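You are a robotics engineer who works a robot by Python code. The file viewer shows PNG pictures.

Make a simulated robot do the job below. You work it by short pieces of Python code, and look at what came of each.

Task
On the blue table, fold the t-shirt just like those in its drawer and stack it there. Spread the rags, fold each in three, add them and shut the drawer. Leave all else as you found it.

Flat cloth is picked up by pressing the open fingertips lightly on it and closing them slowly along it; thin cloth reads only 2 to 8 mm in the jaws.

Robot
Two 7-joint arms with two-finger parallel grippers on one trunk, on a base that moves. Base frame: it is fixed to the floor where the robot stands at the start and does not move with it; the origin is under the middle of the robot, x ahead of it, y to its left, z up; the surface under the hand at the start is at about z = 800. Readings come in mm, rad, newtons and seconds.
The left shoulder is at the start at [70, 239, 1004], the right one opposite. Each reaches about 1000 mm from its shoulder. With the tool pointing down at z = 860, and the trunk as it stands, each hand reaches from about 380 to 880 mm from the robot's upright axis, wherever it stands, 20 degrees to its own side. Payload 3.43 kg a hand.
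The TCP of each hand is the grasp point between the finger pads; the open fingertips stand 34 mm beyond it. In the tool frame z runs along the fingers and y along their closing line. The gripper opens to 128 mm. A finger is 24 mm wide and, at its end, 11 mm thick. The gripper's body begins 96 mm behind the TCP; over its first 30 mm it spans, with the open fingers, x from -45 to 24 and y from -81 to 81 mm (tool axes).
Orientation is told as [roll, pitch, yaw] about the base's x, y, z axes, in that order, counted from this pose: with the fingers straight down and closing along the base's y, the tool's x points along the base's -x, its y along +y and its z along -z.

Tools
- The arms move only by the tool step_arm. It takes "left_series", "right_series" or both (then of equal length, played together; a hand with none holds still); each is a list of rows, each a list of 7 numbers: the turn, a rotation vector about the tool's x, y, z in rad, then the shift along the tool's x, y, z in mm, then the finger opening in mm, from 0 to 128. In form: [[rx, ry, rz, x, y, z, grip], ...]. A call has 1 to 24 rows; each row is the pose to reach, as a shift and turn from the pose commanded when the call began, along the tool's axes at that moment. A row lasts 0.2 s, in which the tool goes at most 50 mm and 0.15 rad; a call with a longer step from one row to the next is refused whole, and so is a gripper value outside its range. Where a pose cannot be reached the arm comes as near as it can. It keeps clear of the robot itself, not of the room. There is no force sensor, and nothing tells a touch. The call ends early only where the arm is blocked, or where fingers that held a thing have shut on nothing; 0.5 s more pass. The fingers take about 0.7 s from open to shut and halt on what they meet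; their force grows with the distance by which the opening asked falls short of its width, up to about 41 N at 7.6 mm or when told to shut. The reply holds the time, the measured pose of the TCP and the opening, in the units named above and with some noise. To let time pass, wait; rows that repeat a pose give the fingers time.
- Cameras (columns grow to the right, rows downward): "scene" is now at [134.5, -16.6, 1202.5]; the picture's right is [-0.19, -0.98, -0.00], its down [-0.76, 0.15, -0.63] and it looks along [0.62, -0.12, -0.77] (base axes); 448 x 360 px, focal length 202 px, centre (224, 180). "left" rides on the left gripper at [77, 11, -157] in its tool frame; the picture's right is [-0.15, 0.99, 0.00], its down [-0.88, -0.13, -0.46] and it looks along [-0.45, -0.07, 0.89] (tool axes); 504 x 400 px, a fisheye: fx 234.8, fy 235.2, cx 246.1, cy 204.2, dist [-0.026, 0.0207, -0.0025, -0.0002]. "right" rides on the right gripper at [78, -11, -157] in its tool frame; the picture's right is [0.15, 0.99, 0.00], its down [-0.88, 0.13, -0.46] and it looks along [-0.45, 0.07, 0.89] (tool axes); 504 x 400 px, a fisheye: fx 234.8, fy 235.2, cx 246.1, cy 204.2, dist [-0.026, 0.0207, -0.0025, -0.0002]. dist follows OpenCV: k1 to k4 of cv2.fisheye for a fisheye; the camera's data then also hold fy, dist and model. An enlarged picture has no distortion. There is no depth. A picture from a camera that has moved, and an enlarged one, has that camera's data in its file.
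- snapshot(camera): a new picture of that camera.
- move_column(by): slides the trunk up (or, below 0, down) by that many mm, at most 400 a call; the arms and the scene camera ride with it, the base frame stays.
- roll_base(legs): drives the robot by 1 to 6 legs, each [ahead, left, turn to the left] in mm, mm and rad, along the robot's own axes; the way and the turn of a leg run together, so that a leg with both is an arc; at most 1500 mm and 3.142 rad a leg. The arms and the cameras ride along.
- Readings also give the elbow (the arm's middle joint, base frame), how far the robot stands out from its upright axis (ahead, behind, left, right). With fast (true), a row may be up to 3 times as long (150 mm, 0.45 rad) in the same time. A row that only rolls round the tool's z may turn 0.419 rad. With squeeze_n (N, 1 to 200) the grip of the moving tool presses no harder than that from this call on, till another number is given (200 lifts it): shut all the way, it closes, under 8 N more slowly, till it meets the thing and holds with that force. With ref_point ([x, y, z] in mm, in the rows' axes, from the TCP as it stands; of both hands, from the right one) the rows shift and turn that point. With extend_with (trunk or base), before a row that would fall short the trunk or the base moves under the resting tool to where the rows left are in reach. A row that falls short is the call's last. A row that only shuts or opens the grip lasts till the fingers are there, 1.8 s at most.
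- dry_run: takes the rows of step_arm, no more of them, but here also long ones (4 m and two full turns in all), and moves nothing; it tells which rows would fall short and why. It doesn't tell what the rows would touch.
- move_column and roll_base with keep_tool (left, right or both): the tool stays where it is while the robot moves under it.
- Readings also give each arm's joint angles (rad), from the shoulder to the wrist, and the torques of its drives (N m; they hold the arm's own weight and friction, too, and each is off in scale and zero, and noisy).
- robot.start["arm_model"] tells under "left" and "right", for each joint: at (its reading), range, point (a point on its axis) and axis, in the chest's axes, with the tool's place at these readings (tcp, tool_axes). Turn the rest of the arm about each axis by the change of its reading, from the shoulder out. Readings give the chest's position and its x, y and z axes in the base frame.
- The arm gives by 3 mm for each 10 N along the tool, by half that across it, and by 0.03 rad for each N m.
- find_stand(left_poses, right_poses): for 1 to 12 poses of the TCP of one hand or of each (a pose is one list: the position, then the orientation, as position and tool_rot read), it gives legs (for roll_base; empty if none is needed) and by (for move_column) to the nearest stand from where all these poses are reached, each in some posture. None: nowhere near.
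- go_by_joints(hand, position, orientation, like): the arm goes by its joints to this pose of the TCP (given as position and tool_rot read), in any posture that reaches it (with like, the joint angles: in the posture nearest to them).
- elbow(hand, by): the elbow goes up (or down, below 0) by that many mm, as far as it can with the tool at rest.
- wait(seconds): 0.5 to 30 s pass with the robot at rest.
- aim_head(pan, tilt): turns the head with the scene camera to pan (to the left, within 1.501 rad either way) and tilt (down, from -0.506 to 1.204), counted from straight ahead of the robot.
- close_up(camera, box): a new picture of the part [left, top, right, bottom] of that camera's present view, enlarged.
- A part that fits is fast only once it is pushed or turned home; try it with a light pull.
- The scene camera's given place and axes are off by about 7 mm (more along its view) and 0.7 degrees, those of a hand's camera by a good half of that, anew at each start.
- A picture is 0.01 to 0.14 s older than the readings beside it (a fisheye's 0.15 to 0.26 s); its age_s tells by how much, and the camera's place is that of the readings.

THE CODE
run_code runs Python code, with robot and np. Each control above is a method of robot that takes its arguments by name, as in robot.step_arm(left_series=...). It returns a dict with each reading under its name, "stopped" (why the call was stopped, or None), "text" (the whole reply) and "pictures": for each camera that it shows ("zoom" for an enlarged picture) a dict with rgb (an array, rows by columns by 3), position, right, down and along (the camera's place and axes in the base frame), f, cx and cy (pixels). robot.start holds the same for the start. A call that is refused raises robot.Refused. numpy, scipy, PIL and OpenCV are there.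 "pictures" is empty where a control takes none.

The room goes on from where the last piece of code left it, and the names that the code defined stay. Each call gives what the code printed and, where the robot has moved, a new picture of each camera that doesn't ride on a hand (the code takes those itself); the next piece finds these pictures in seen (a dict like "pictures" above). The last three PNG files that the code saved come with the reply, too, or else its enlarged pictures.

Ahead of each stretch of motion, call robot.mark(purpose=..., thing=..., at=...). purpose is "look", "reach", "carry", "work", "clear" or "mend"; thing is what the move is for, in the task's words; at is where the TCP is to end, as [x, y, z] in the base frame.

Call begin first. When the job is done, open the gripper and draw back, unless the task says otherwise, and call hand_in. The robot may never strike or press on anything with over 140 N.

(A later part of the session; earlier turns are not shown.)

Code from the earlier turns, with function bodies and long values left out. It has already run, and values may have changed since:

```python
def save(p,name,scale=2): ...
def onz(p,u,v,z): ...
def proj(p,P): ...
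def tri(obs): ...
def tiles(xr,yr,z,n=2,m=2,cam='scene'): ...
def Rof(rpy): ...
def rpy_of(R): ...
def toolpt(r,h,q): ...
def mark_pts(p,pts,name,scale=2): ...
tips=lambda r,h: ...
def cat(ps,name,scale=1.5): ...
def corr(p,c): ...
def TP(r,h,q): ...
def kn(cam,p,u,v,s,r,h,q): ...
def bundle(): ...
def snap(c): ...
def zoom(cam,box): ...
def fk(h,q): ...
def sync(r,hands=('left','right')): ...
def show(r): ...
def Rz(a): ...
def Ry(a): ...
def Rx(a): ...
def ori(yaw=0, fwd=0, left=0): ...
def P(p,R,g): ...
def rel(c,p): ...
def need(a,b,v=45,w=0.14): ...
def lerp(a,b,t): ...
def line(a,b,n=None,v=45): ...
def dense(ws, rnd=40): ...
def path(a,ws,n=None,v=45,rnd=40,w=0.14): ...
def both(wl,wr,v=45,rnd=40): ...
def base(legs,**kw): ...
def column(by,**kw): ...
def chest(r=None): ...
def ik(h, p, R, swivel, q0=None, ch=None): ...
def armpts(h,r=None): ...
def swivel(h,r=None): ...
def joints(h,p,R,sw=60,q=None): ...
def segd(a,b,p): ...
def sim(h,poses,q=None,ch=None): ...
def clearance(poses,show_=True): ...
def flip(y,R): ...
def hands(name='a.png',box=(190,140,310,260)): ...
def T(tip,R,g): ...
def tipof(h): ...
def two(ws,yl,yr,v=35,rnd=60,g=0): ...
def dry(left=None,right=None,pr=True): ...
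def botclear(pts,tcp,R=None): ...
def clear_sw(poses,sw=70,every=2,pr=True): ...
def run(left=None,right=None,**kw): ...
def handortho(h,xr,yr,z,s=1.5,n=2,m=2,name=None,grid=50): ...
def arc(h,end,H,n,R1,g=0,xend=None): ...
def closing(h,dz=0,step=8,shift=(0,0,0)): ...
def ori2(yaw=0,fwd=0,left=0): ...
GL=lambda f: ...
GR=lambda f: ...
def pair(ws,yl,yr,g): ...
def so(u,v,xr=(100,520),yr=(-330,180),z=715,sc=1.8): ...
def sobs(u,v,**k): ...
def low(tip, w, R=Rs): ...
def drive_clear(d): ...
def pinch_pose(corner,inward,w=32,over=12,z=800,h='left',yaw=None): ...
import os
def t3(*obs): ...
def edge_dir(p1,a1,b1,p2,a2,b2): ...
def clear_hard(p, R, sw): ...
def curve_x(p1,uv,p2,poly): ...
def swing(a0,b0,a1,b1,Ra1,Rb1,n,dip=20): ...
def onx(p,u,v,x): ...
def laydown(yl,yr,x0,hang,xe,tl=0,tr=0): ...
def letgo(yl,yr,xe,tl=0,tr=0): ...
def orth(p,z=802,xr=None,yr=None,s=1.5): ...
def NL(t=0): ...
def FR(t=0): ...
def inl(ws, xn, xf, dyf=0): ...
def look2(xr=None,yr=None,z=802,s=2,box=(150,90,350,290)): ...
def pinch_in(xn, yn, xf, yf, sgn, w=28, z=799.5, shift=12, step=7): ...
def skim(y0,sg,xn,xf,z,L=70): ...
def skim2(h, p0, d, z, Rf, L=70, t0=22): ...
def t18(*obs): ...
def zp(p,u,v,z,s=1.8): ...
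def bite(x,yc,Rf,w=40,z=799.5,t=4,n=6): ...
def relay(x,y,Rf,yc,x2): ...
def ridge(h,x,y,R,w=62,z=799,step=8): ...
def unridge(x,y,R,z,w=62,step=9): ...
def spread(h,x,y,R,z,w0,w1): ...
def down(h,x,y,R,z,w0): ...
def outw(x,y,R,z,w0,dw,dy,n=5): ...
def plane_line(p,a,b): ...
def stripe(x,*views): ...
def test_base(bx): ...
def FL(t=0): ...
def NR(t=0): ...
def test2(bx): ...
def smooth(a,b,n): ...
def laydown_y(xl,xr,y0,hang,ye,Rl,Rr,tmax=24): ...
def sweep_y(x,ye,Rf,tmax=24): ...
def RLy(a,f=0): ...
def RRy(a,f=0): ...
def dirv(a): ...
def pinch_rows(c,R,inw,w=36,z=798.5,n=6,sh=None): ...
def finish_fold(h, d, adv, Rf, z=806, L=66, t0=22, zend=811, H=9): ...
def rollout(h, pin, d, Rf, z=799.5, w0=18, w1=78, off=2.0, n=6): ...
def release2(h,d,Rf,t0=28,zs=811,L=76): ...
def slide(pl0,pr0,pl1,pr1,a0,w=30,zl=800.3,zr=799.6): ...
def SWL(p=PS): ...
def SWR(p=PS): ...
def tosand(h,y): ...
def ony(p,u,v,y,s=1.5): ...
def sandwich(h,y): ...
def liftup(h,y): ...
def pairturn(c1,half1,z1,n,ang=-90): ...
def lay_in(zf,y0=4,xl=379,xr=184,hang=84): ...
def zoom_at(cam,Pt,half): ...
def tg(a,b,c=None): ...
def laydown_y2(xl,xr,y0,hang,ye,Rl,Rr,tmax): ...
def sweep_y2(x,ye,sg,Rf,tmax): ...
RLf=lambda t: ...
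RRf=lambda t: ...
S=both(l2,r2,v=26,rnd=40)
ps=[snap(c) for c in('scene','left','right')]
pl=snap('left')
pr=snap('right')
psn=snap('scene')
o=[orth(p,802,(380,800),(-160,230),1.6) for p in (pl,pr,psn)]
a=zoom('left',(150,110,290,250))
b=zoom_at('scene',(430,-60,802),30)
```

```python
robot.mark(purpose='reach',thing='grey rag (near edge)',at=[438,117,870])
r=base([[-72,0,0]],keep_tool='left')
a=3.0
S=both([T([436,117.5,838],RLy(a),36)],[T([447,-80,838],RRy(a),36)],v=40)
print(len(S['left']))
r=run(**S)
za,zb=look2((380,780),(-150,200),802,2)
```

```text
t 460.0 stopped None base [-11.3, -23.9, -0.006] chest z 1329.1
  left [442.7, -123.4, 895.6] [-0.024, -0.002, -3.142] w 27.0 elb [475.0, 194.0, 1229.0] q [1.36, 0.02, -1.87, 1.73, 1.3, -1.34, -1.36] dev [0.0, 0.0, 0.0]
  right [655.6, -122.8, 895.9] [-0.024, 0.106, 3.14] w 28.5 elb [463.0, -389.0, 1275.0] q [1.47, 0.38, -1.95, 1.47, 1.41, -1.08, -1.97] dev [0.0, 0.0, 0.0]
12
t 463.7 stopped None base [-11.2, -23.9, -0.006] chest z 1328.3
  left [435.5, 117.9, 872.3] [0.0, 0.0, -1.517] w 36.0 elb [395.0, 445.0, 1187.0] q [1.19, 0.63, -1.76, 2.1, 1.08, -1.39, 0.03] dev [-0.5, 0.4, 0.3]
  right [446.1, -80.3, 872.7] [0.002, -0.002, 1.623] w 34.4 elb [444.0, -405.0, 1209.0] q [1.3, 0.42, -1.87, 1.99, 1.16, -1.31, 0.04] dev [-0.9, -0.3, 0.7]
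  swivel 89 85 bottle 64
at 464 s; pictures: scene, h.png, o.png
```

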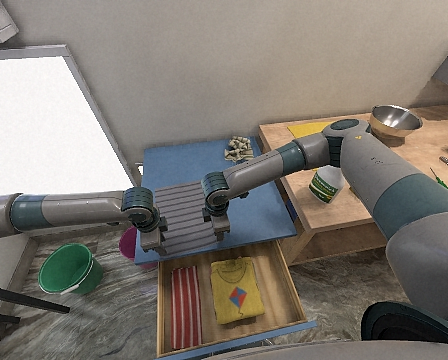

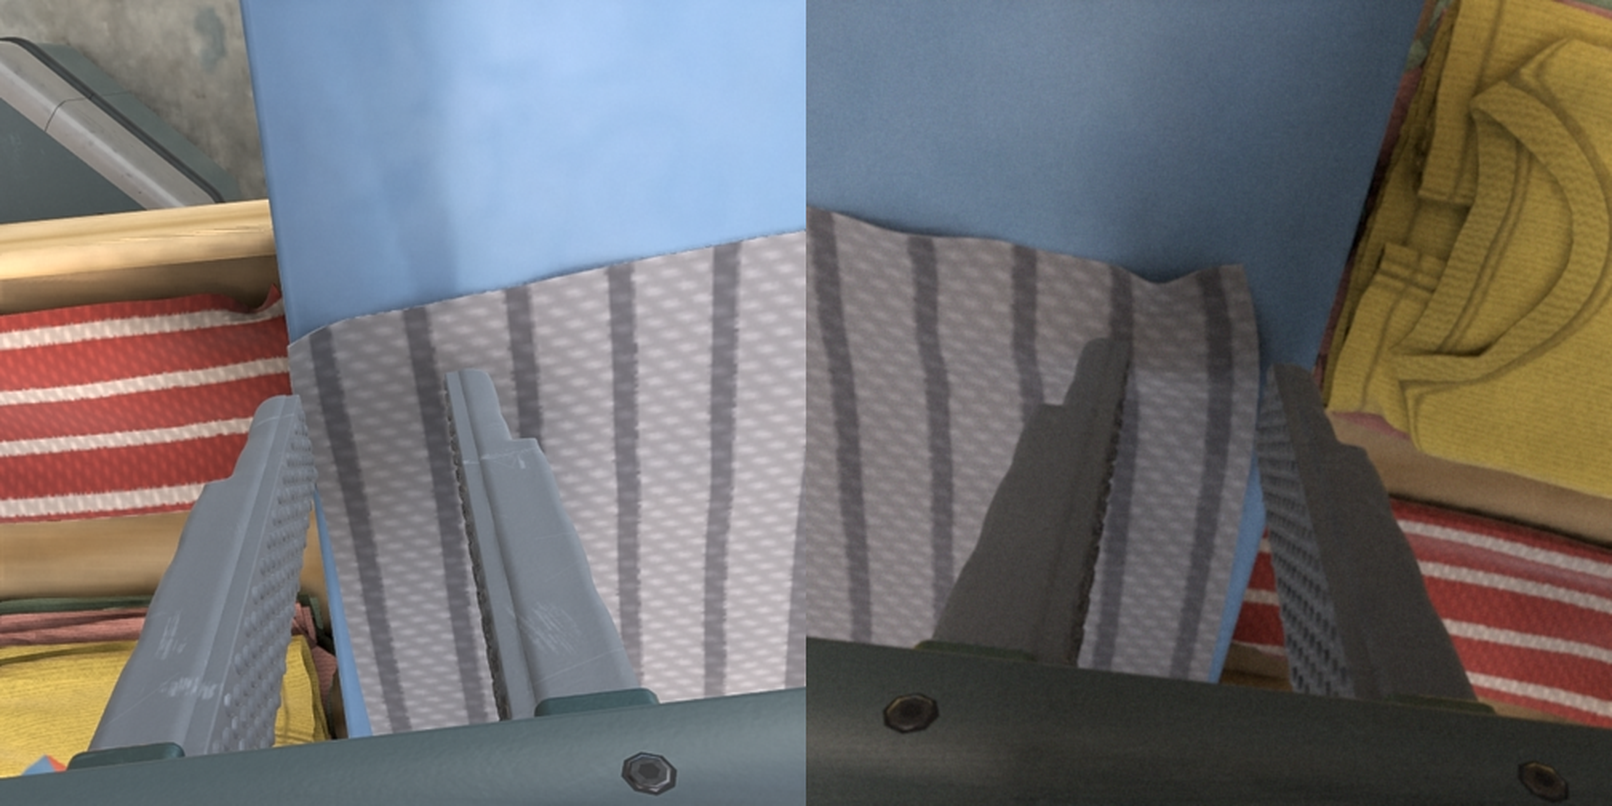

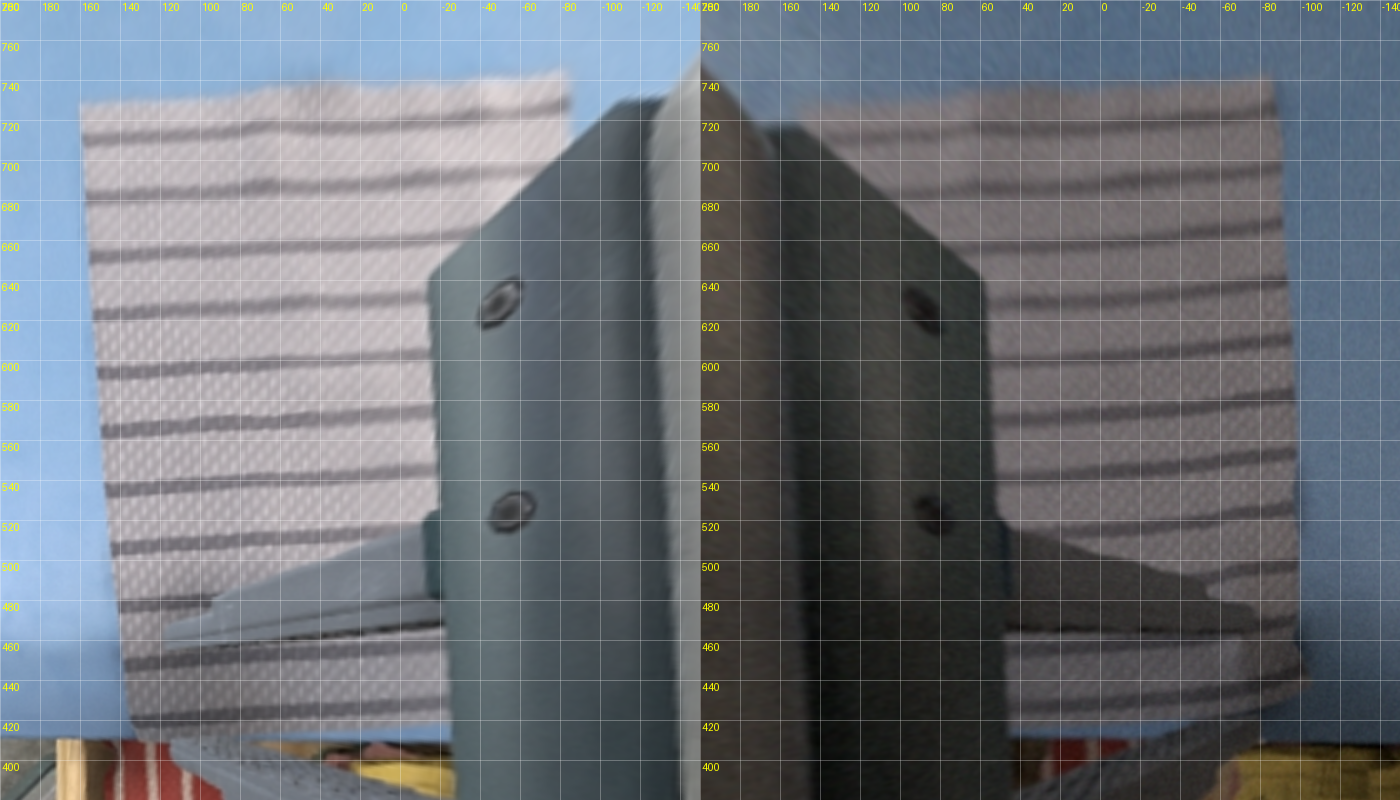

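```python
a=4.0;d=dirv(a)
robot.mark(purpose='reach',thing='grey rag (near edge)',at=[449,114,832])
L=[T([436,114,822],RLy(a),36)]+pinch_rows((436,113),RLy(a),d,z=798.3)
R=[T([450,-79,822],RRy(a),36)]+pinch_rows((451,-78),RRy(a),d,z=798.3)
r=run(L,R)
za,zb=look2((380,780),(-150,200),802,2)
```

```text
t 466.3 stopped None base [-11.3, -23.9, -0.006] chest z 1328.4
  left [447.4, 112.8, 835.8] [-0.004, -0.003, -1.503] w 1.9 elb [393.0, 434.0, 1167.0] q [1.14, 0.6, -1.77, 1.99, 1.05, -1.33, -0.01] dev [-1.6, -1.1, 3.5]
  right [462.1, -77.4, 834.9] [0.003, -0.002, 1.646] w 1.9 elb [440.0, -395.0, 1188.0] q [1.24, 0.39, -1.89, 1.87, 1.13, -1.26, -0.05] dev [-1.9, -0.3, 2.6]
  swivel 89 85 bottle 65
at 466 s; pictures: scene, h.png, o.png
```

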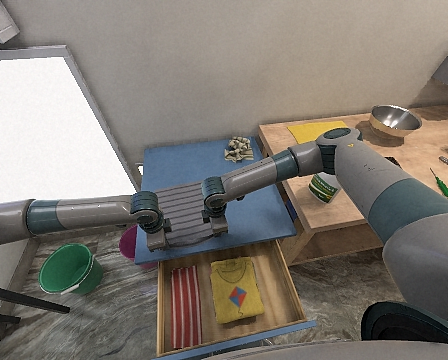

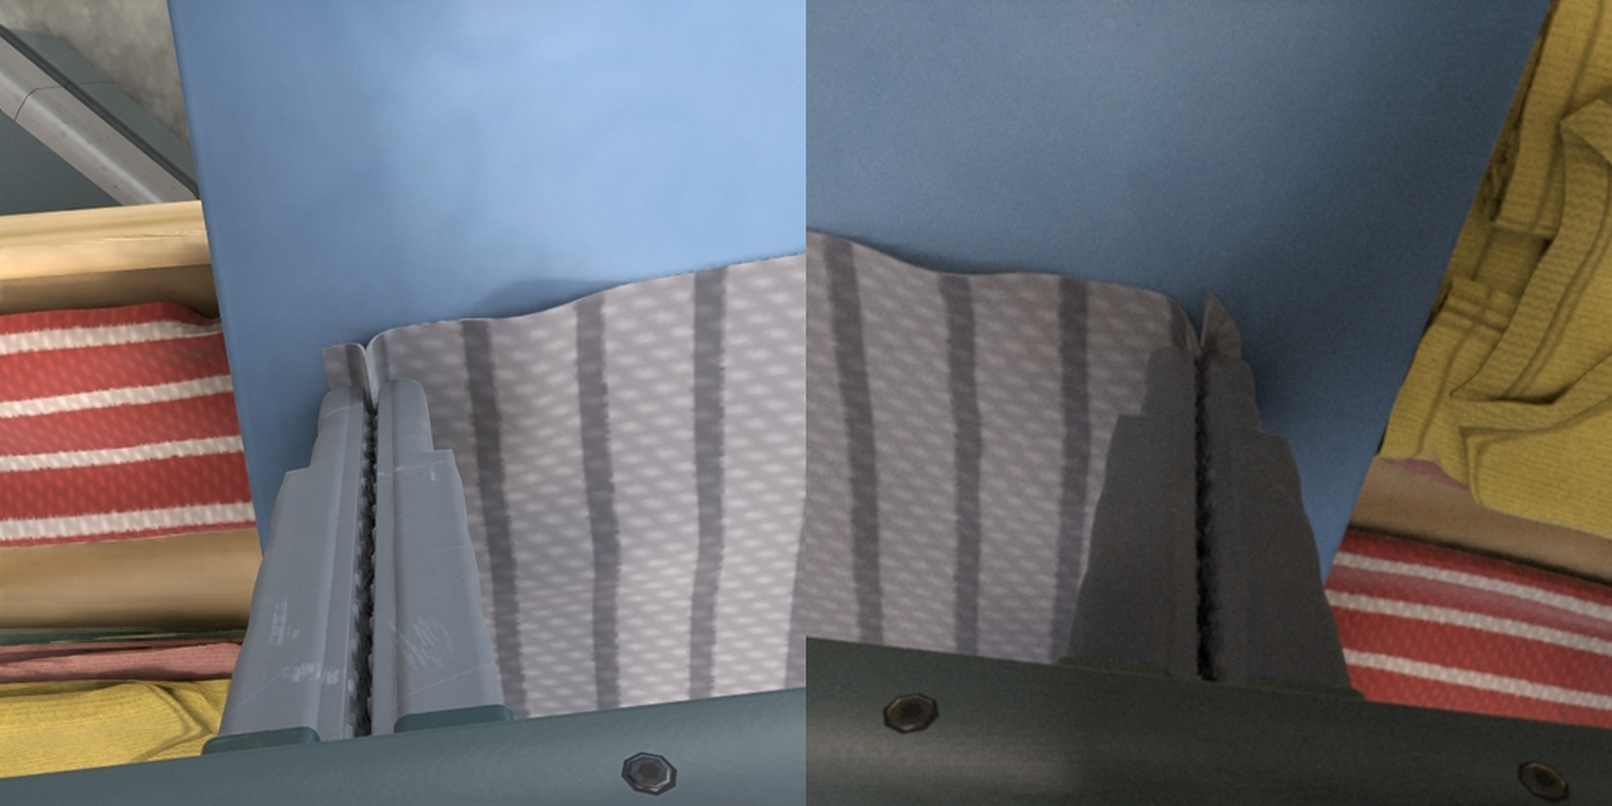

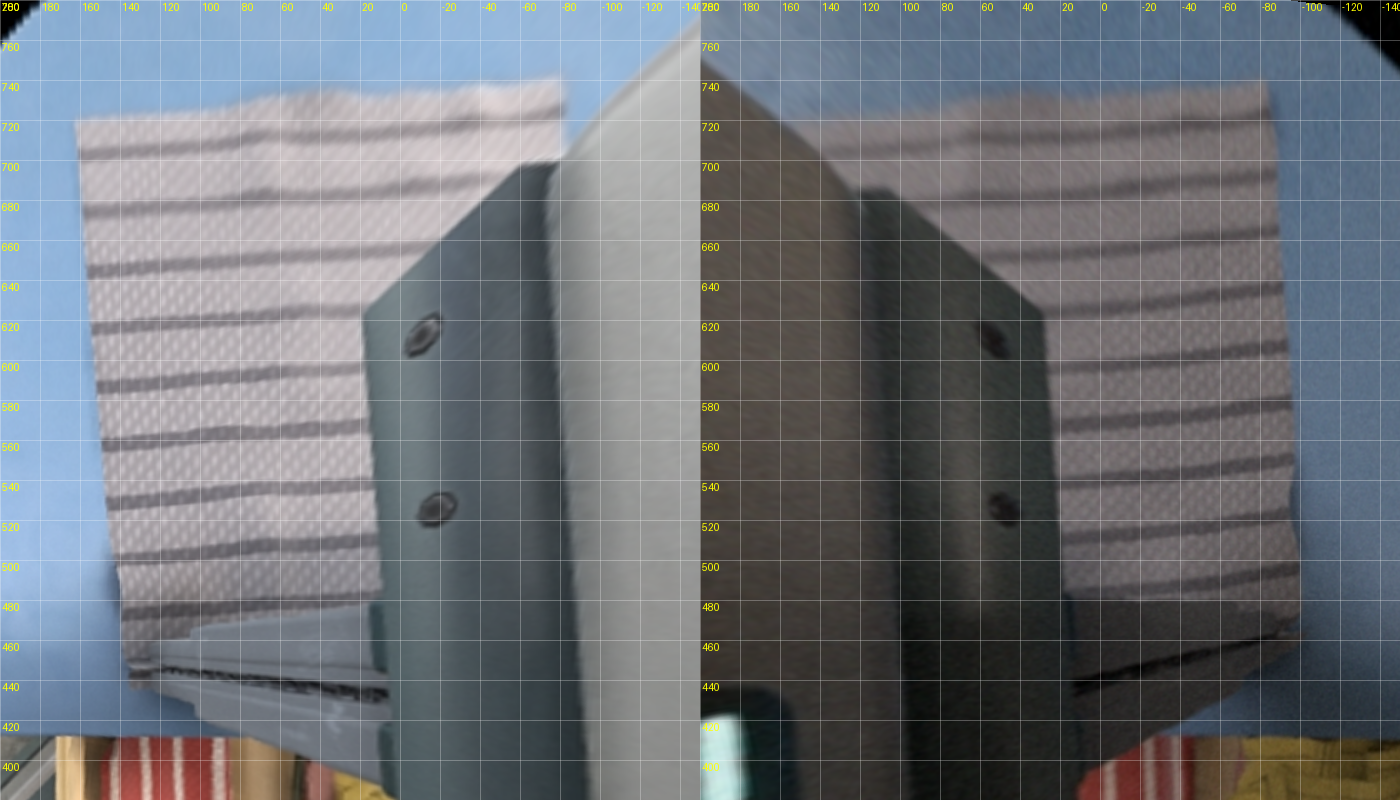

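```python
a=4.7;d=dirv(a)
robot.mark(purpose='work',thing='grey rag (fold the near third over)',at=[585,124,846])
eL=tipof('left')+d*120;eR=tipof('right')+d*121;eL[2]=eR[2]=816
L=arc('left',eL,54,9,RLy(a,-28));R=arc('right',eR,54,9,RRy(a,-28))
print(eL,eR, RLy(a,-28)[:,2])
r=run(L,R)
za,zb=look2((380,780),(-150,200),804,2,box=(110,70,390,310))
```

```text
[568.56481907 123.73945519 816.        ] [584.56145646 -67.1786063  816.        ] [-0.46789291 -0.0384678  -0.88294759]
t 468.6 stopped None base [-11.2, -23.9, -0.006] chest z 1328.4
  left [584.3, 125.8, 846.4] [-0.489, -0.004, -1.487] w 1.9 elb [442.0, 334.0, 1175.0] q [1.2, 0.35, -1.63, 1.08, 1.7, -1.57, -0.77] dev [-0.2, 0.8, 0.4]
  right [600.5, -65.6, 846.7] [0.489, -0.002, 1.655] w 1.9 elb [461.0, -256.0, 1182.0] q [1.24, 0.06, -1.74, 0.8, 1.76, -1.59, -0.92] dev [0.0, 0.3, 0.7]
  swivel 90 87 bottle 177
at 469 s; pictures: scene, h.png, o.png
```

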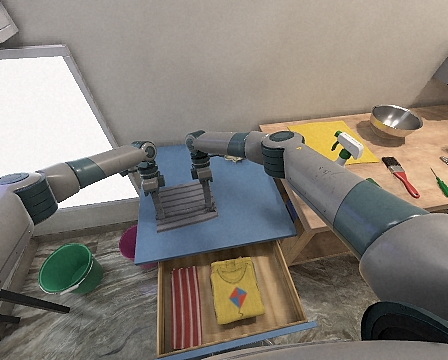

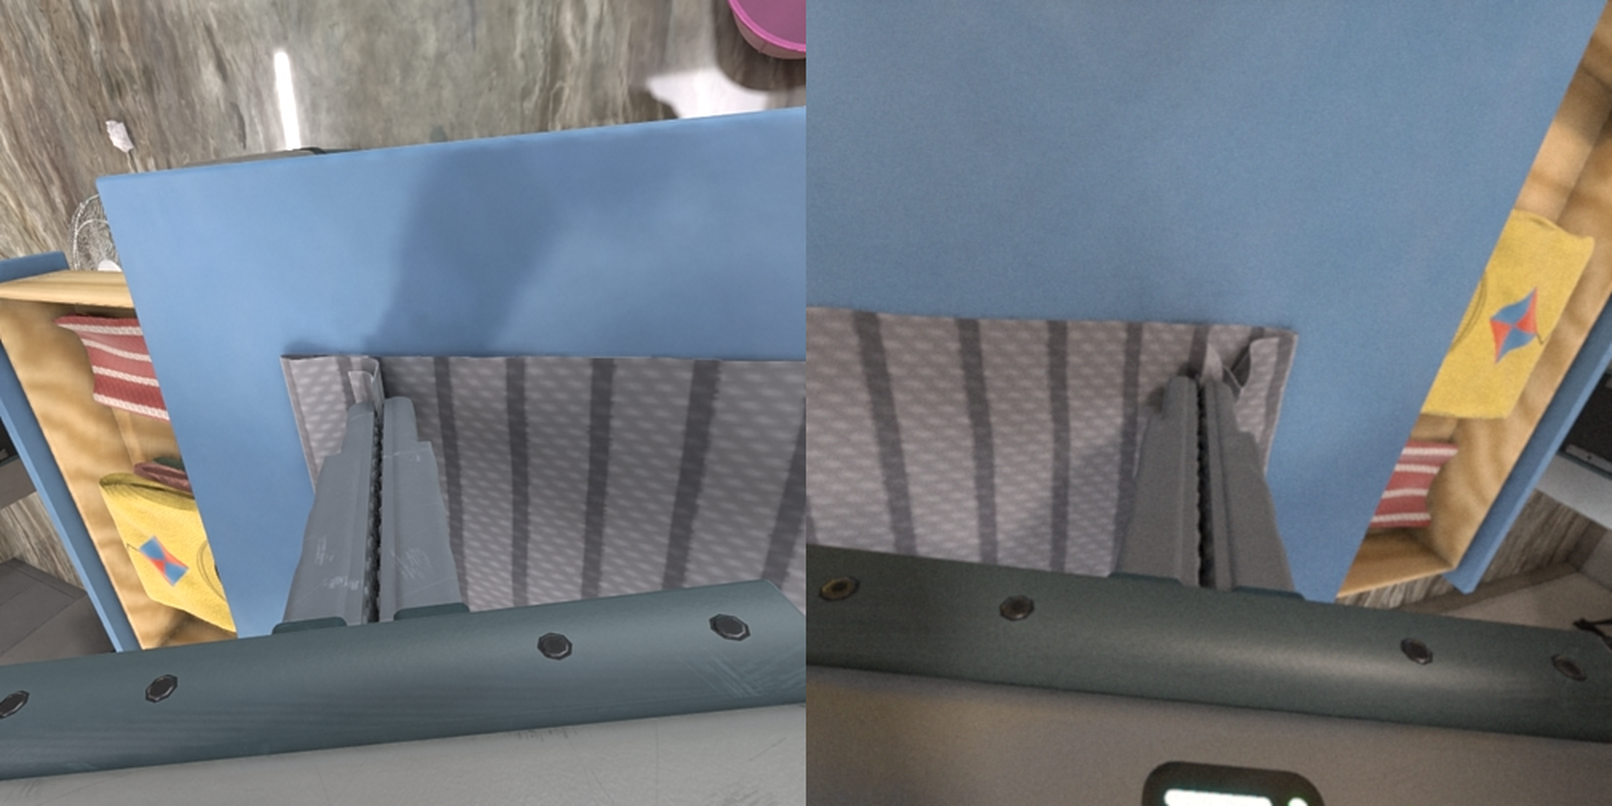

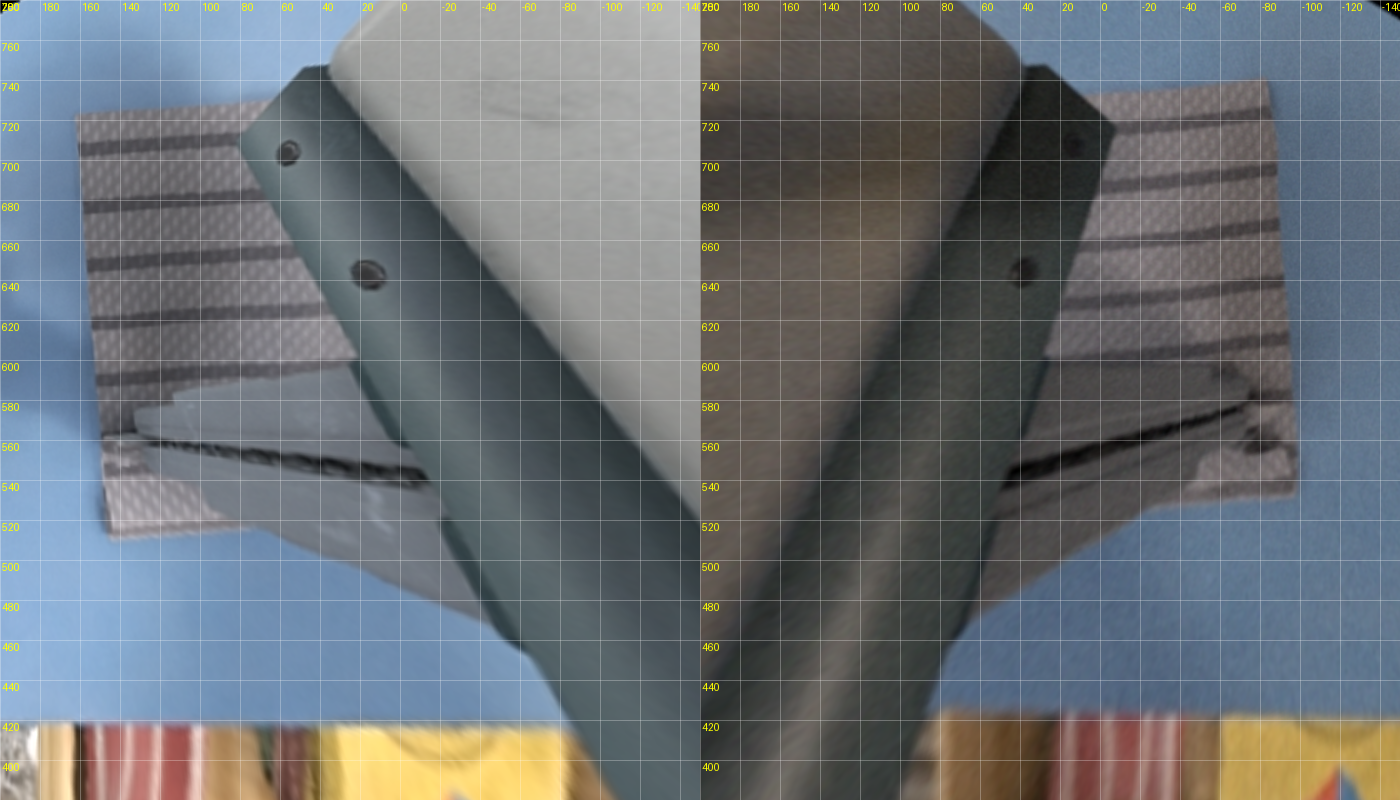

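```python
robot.mark(purpose='work',thing='grey rag (lay the flap down)',at=[644,130,845])
L=release2('left',d,lambda t:RLy(a,-t));R=release2('right',d,lambda t:RRy(a,-t))
L+=path(L[-1],[T([672,135,828],RLy(a),34),T([694,137,838],RLy(a),36)],n=2);R+=path(R[-1],[T([689,-60,828],RRy(a),34),T([712,-63,838],RRy(a),36)],n=2)
r=run(L,R)
za,zb=look2((460,780),(-150,200),803,2,box=(110,70,390,310))
```

```text
t 471.4 stopped None base [-11.2, -23.9, -0.006] chest z 1329.3
  left [693.4, 137.1, 872.1] [0.002, -0.005, -1.491] w 36.0 elb [448.0, 355.0, 1211.0] q [1.28, 0.4, -1.66, 1.2, 1.39, -1.28, -0.65] dev [-0.6, 0.1, 0.1]
  right [712.0, -63.1, 872.1] [0.0, 0.0, 1.655] w 35.6 elb [471.0, -283.0, 1218.0] q [1.32, 0.13, -1.75, 0.94, 1.48, -1.26, -0.8] dev [0.0, -0.1, 0.1]
  swivel 88 85 bottle 158
at 471 s; pictures: scene, h.png, o.png
```

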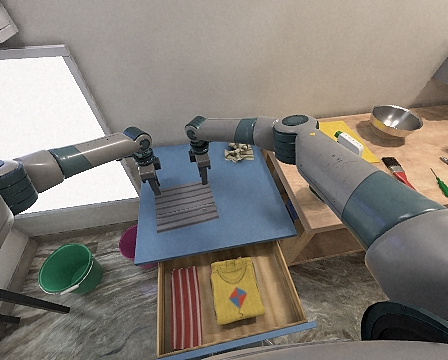

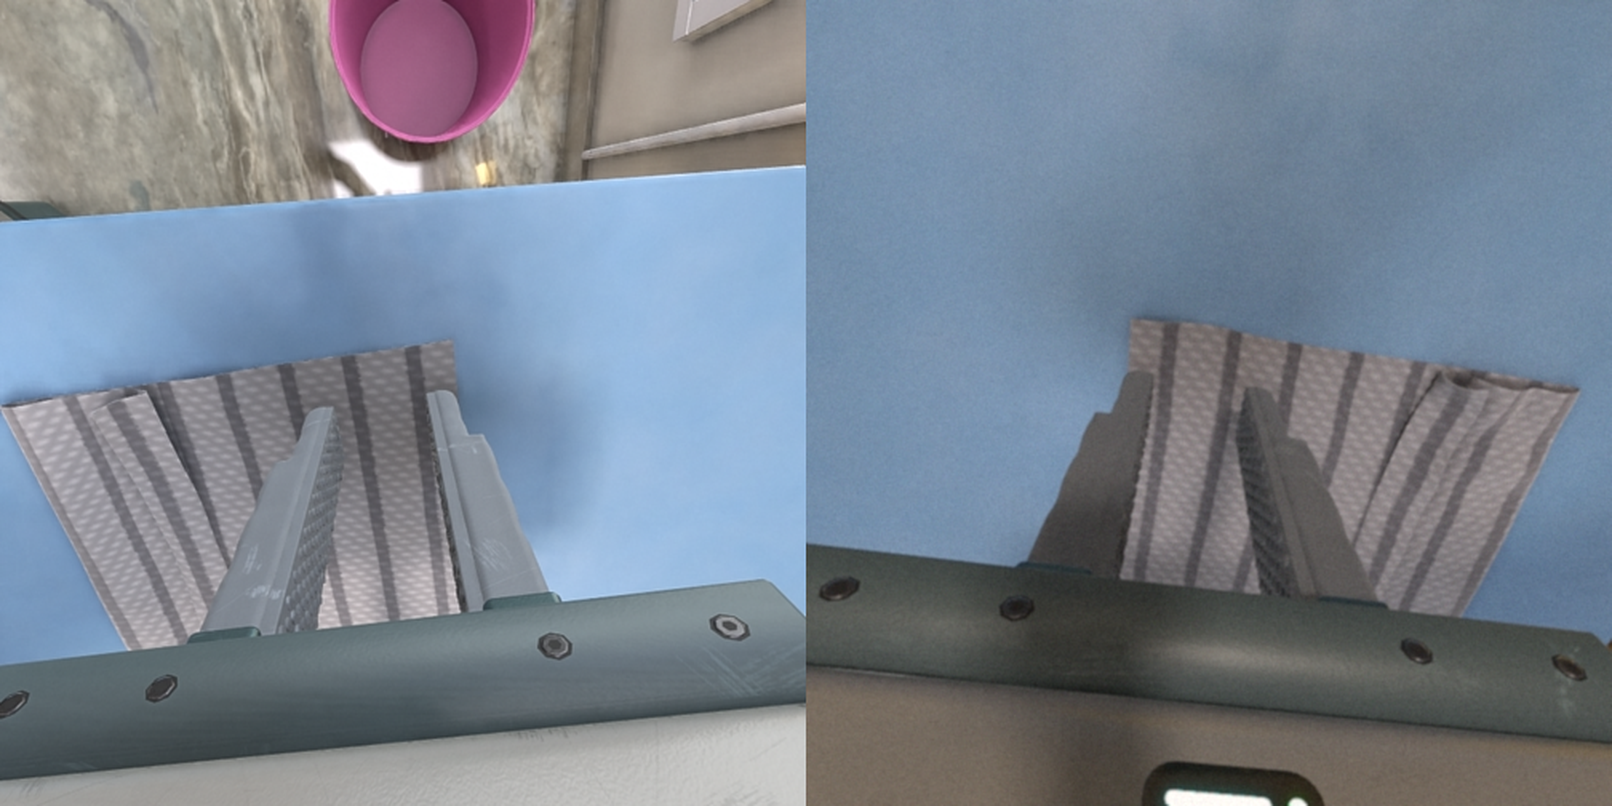

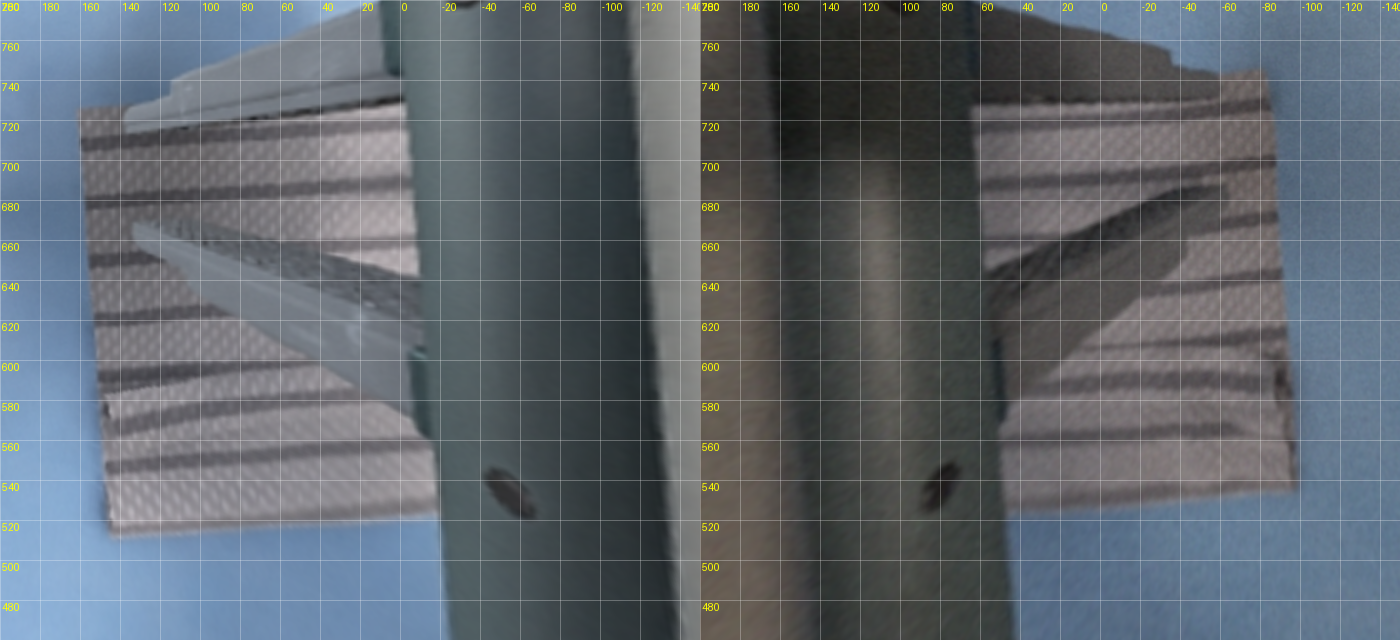

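```python
za=zoom_at('left',(570,135,805),32);zb=zoom_at('right',(590,-80,805),32);cat([za,zb],'h.png',1.8)
zc=zoom_at('scene',(590,25,805),42);save(zc,'a.png',2.5)
```

```text
at 471 s; pictures: h.png, a.png
```

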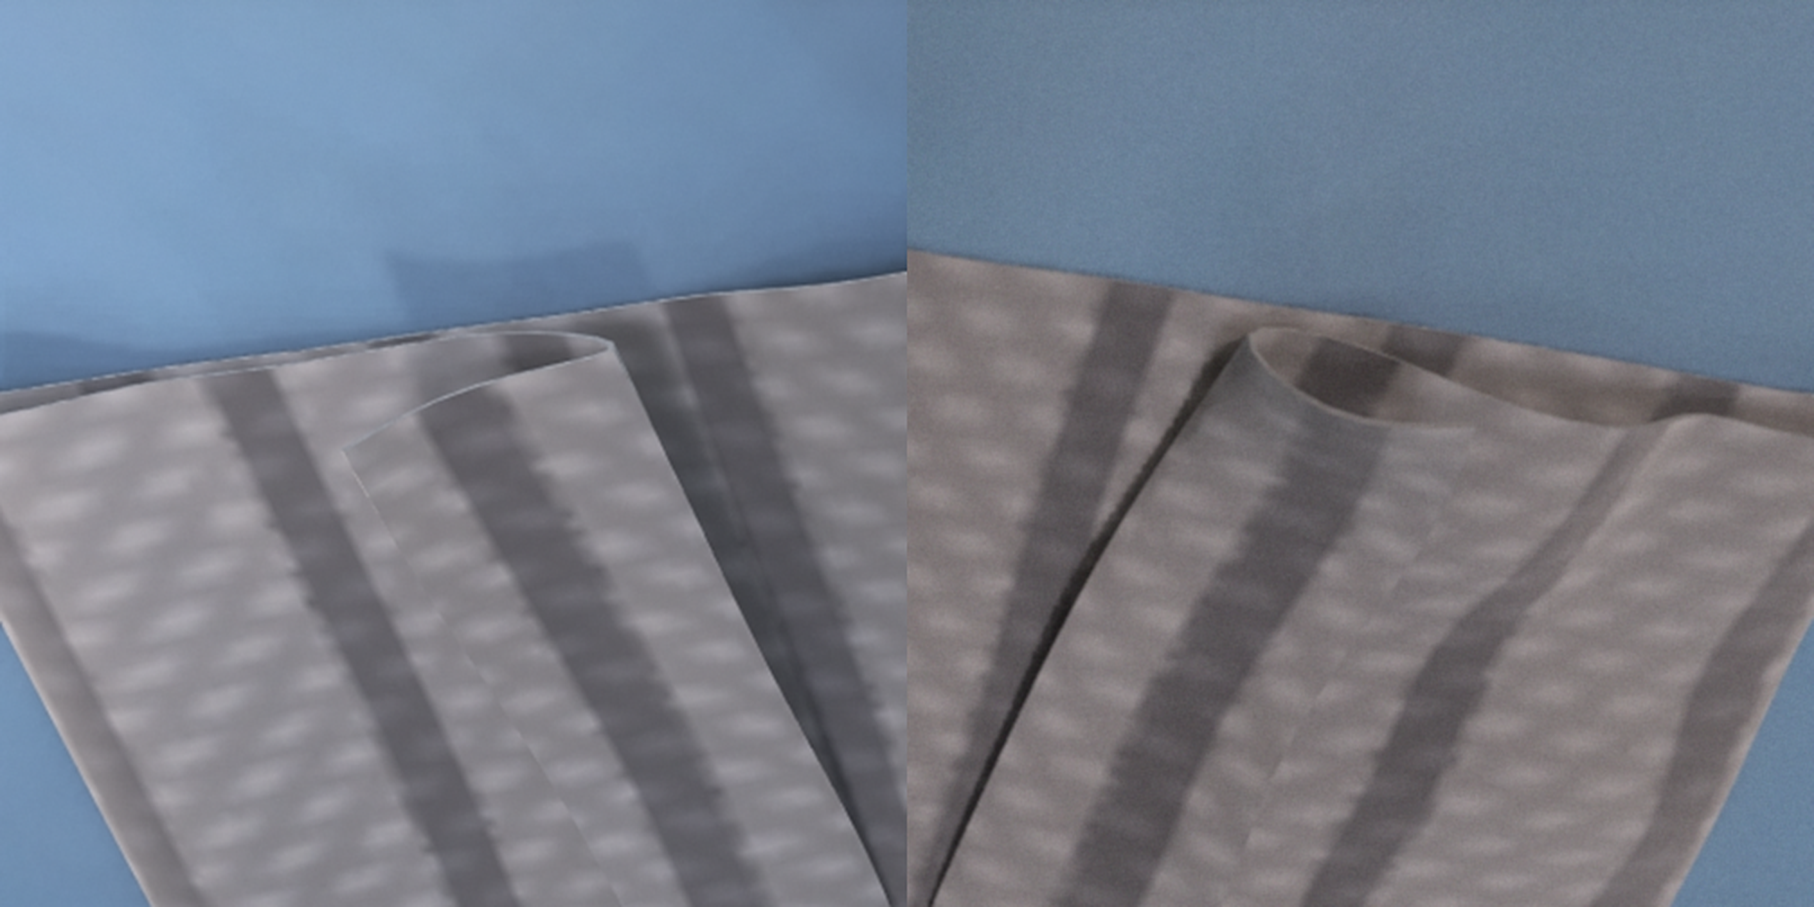

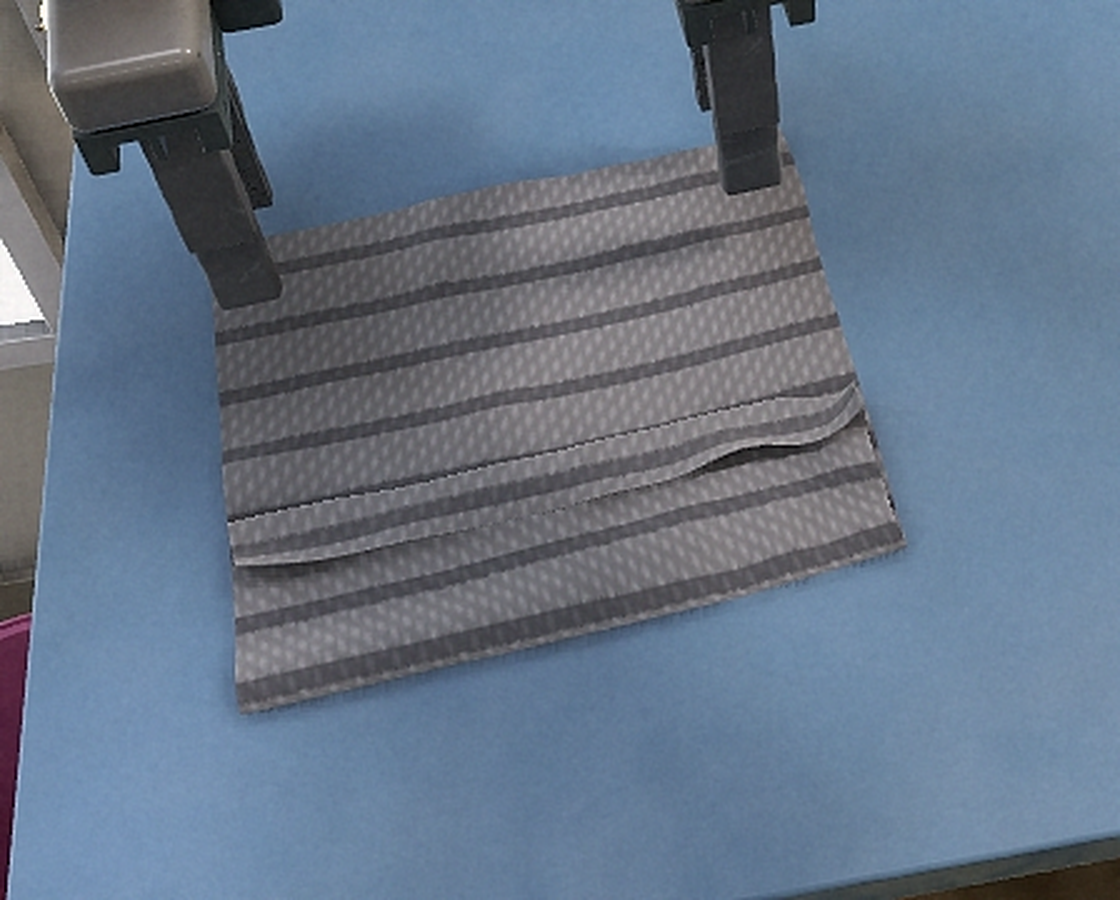

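```python
for nm,p,pts in(('L',za,[(343,451,812),(612,343,807),(750,620,807),(880,890,807),(440,610,810),(620,890,808)]),('R',zb,[(1252-907,330,807),(1475-907,428,810),(1085-907,610,807),(935-907,890,807),(1400-907,580,810),(1250-907,840,810)])):
    print(nm,[onz(p,u/1.8,v/1.8,z).round(1).tolist() for u,v,z in pts])
print(tri([(za,343/1.8,451/1.8),(zc,235/2.5,562/2.5)]),tri([(za,612/1.8,343/1.8),(zc,229/2.5,521/2.5)]))
print(tri([(zb,(1252-907)/1.8,330/1.8),(zc,856/2.5,383/2.5)]),tri([(zb,(1475-907)/1.8,428/1.8),(zc,864/2.5,412/2.5)]))
```

```text
L [[559.1, 141.5, 812.0], [584.8, 148.6, 807.0], [590.1, 118.9, 807.0], [595.3, 86.6, 807.0], [561.6, 123.6, 810.0], [568.6, 89.2, 808.0]]
R [[603.8, -93.0, 807.0], [580.9, -89.6, 810.0], [607.1, -62.8, 807.0], [609.0, -29.2, 807.0], [580.4, -73.7, 810.0], [581.6, -43.6, 810.0]]
(array([561.8, 145. , 817.1]), [1.7, 1.7]) (array([585. , 150.2, 808.4]), [1.3, 1.3])
(array([602.5, -92.2, 804.5]), [0.4, 0.4]) (array([583.1, -91.2, 813.5]), [0.9, 0.9])
at 471 s; pictures: none, as the robot has not moved
```

```python
robot.mark(purpose='mend',thing='grey rag (roll out the doubled edge of the flap)',at=[582,125,846])
L=rollout('left',(543,120),d,lambda t:RLy(a,t));R=rollout('right',(561,-66),d,lambda t:RRy(a,t))
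print(len(L),len(R))
r=run(L,R)
za,zb=look2((460,780),(-150,200),803,2,box=(110,70,390,310))
zc=zoom_at('scene',(590,25,805),42);save(zc,'a.png',2.5)
```

```text
14 14
t 475.0 stopped None base [-11.2, -23.9, -0.006] chest z 1328.9
  left [580.2, 123.1, 846.4] [0.023, -0.002, -1.489] w 77.8 elb [422.0, 405.0, 1197.0] q [1.24, 0.52, -1.74, 1.63, 1.22, -1.25, -0.3] dev [-0.9, -0.0, -0.1]
  right [598.6, -62.9, 847.1] [-0.026, -0.002, 1.654] w 78.1 elb [461.0, -350.0, 1215.0] q [1.32, 0.28, -1.86, 1.47, 1.32, -1.18, -0.38] dev [-0.5, -0.0, 0.6]
  swivel 86 82 bottle 104
at 475 s; pictures: scene, h.png, o.png, a.png
```

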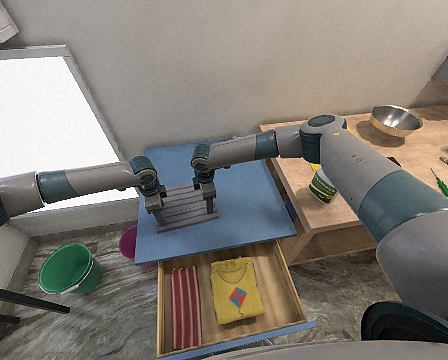

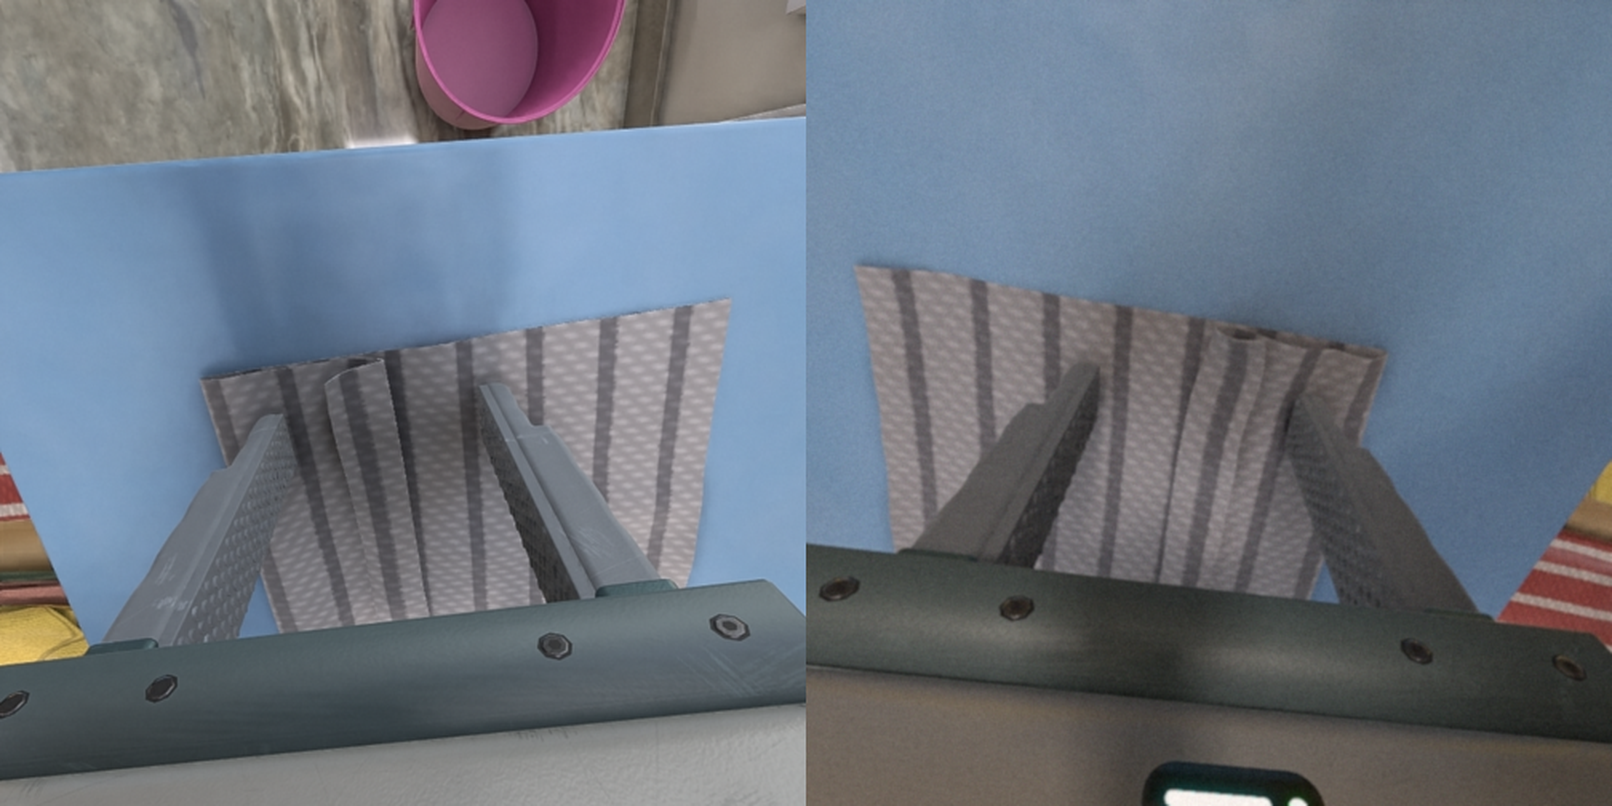

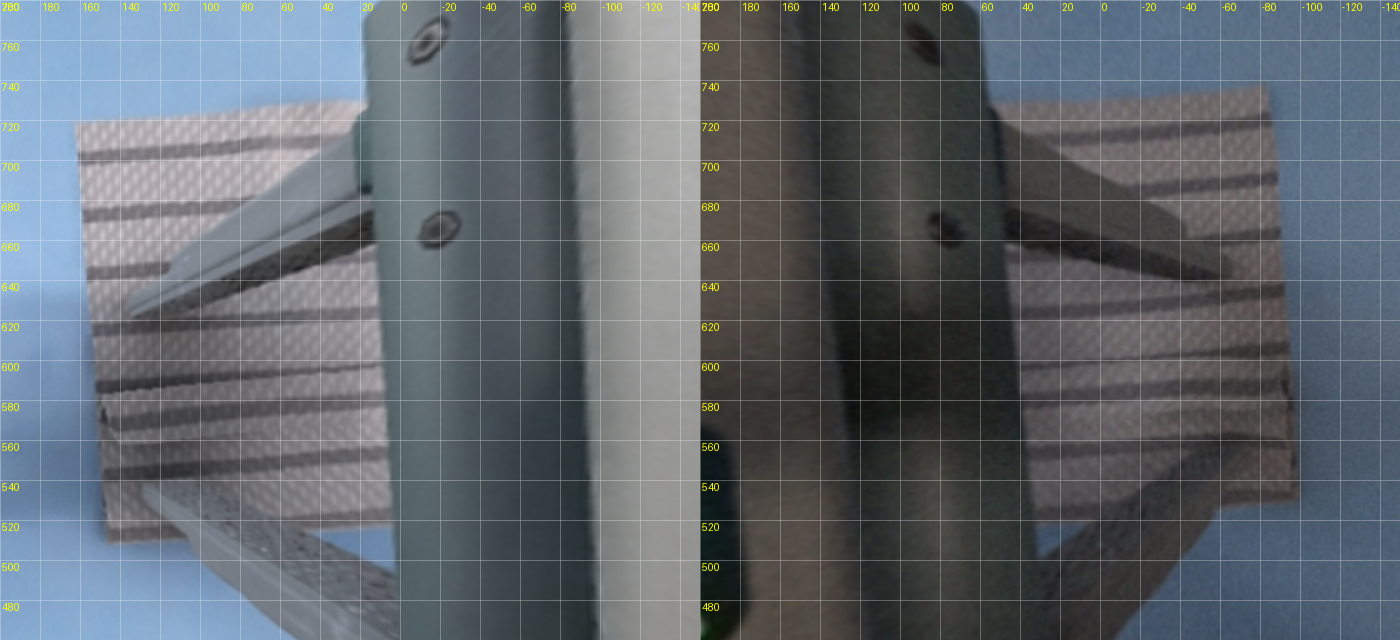

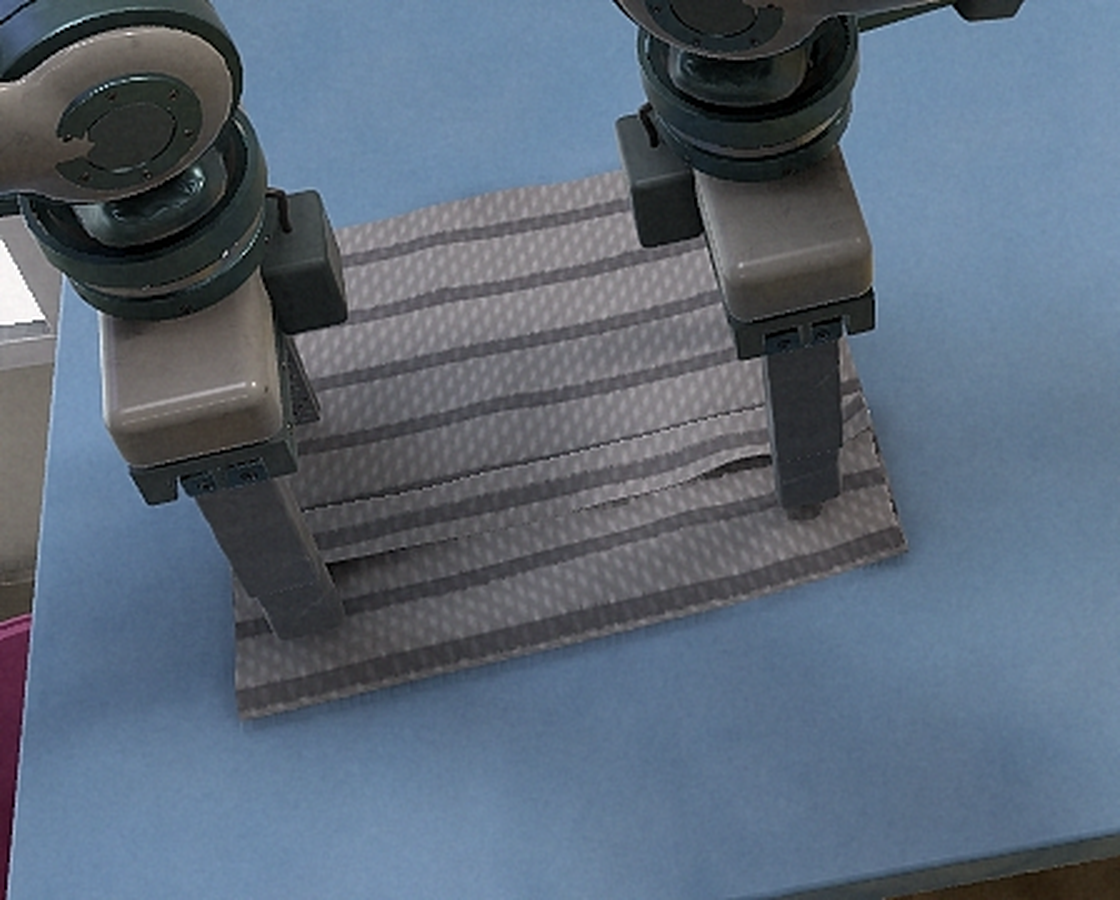

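```python
robot.mark(purpose='mend',thing='grey rag (roll out the doubled edge of the flap)',at=[566,122,834])
def ro(pin,d,Rf,w,dz=0,z=798.7,off=.7):
    pin=np.array([pin[0],pin[1],0.]);t=np.degrees(off/(w+11));c=pin+d*w/2;return T([c[0],c[1],z+off/2+dz],Rf(t),w)
fl=lambda w,dz=0:ro((542,122),d,lambda t:RLy(a,t),w,dz,799.0);fr=lambda w,dz=0:ro((560,-66),d,lambda t:RRy(a,t),w,dz,798.4)
def mk(f): return [f(52,24),f(24,24),f(18,20),f(18,8),f(18),f(18),f(27),f(36),f(45)]
r=run(mk(fl),mk(fr))
za,zb=hands('h.png',(170,130,330,290))
```

```text
t 477.3 stopped None base [-11.3, -23.9, -0.006] chest z 1329.4
  left [562.5, 123.1, 836.7] [0.007, -0.002, -1.489] w 45.0 elb [418.0, 408.0, 1192.0] q [1.22, 0.53, -1.76, 1.66, 1.21, -1.24, -0.27] dev [-1.5, -0.7, 3.4]
  right [580.0, -63.9, 835.7] [-0.009, -0.002, 1.654] w 45.0 elb [459.0, -352.0, 1208.0] q [1.3, 0.29, -1.87, 1.49, 1.31, -1.18, -0.36] dev [-2.0, 0.3, 3.0]
  swivel 86 81 bottle 102
at 477 s; pictures: scene, h.png
```

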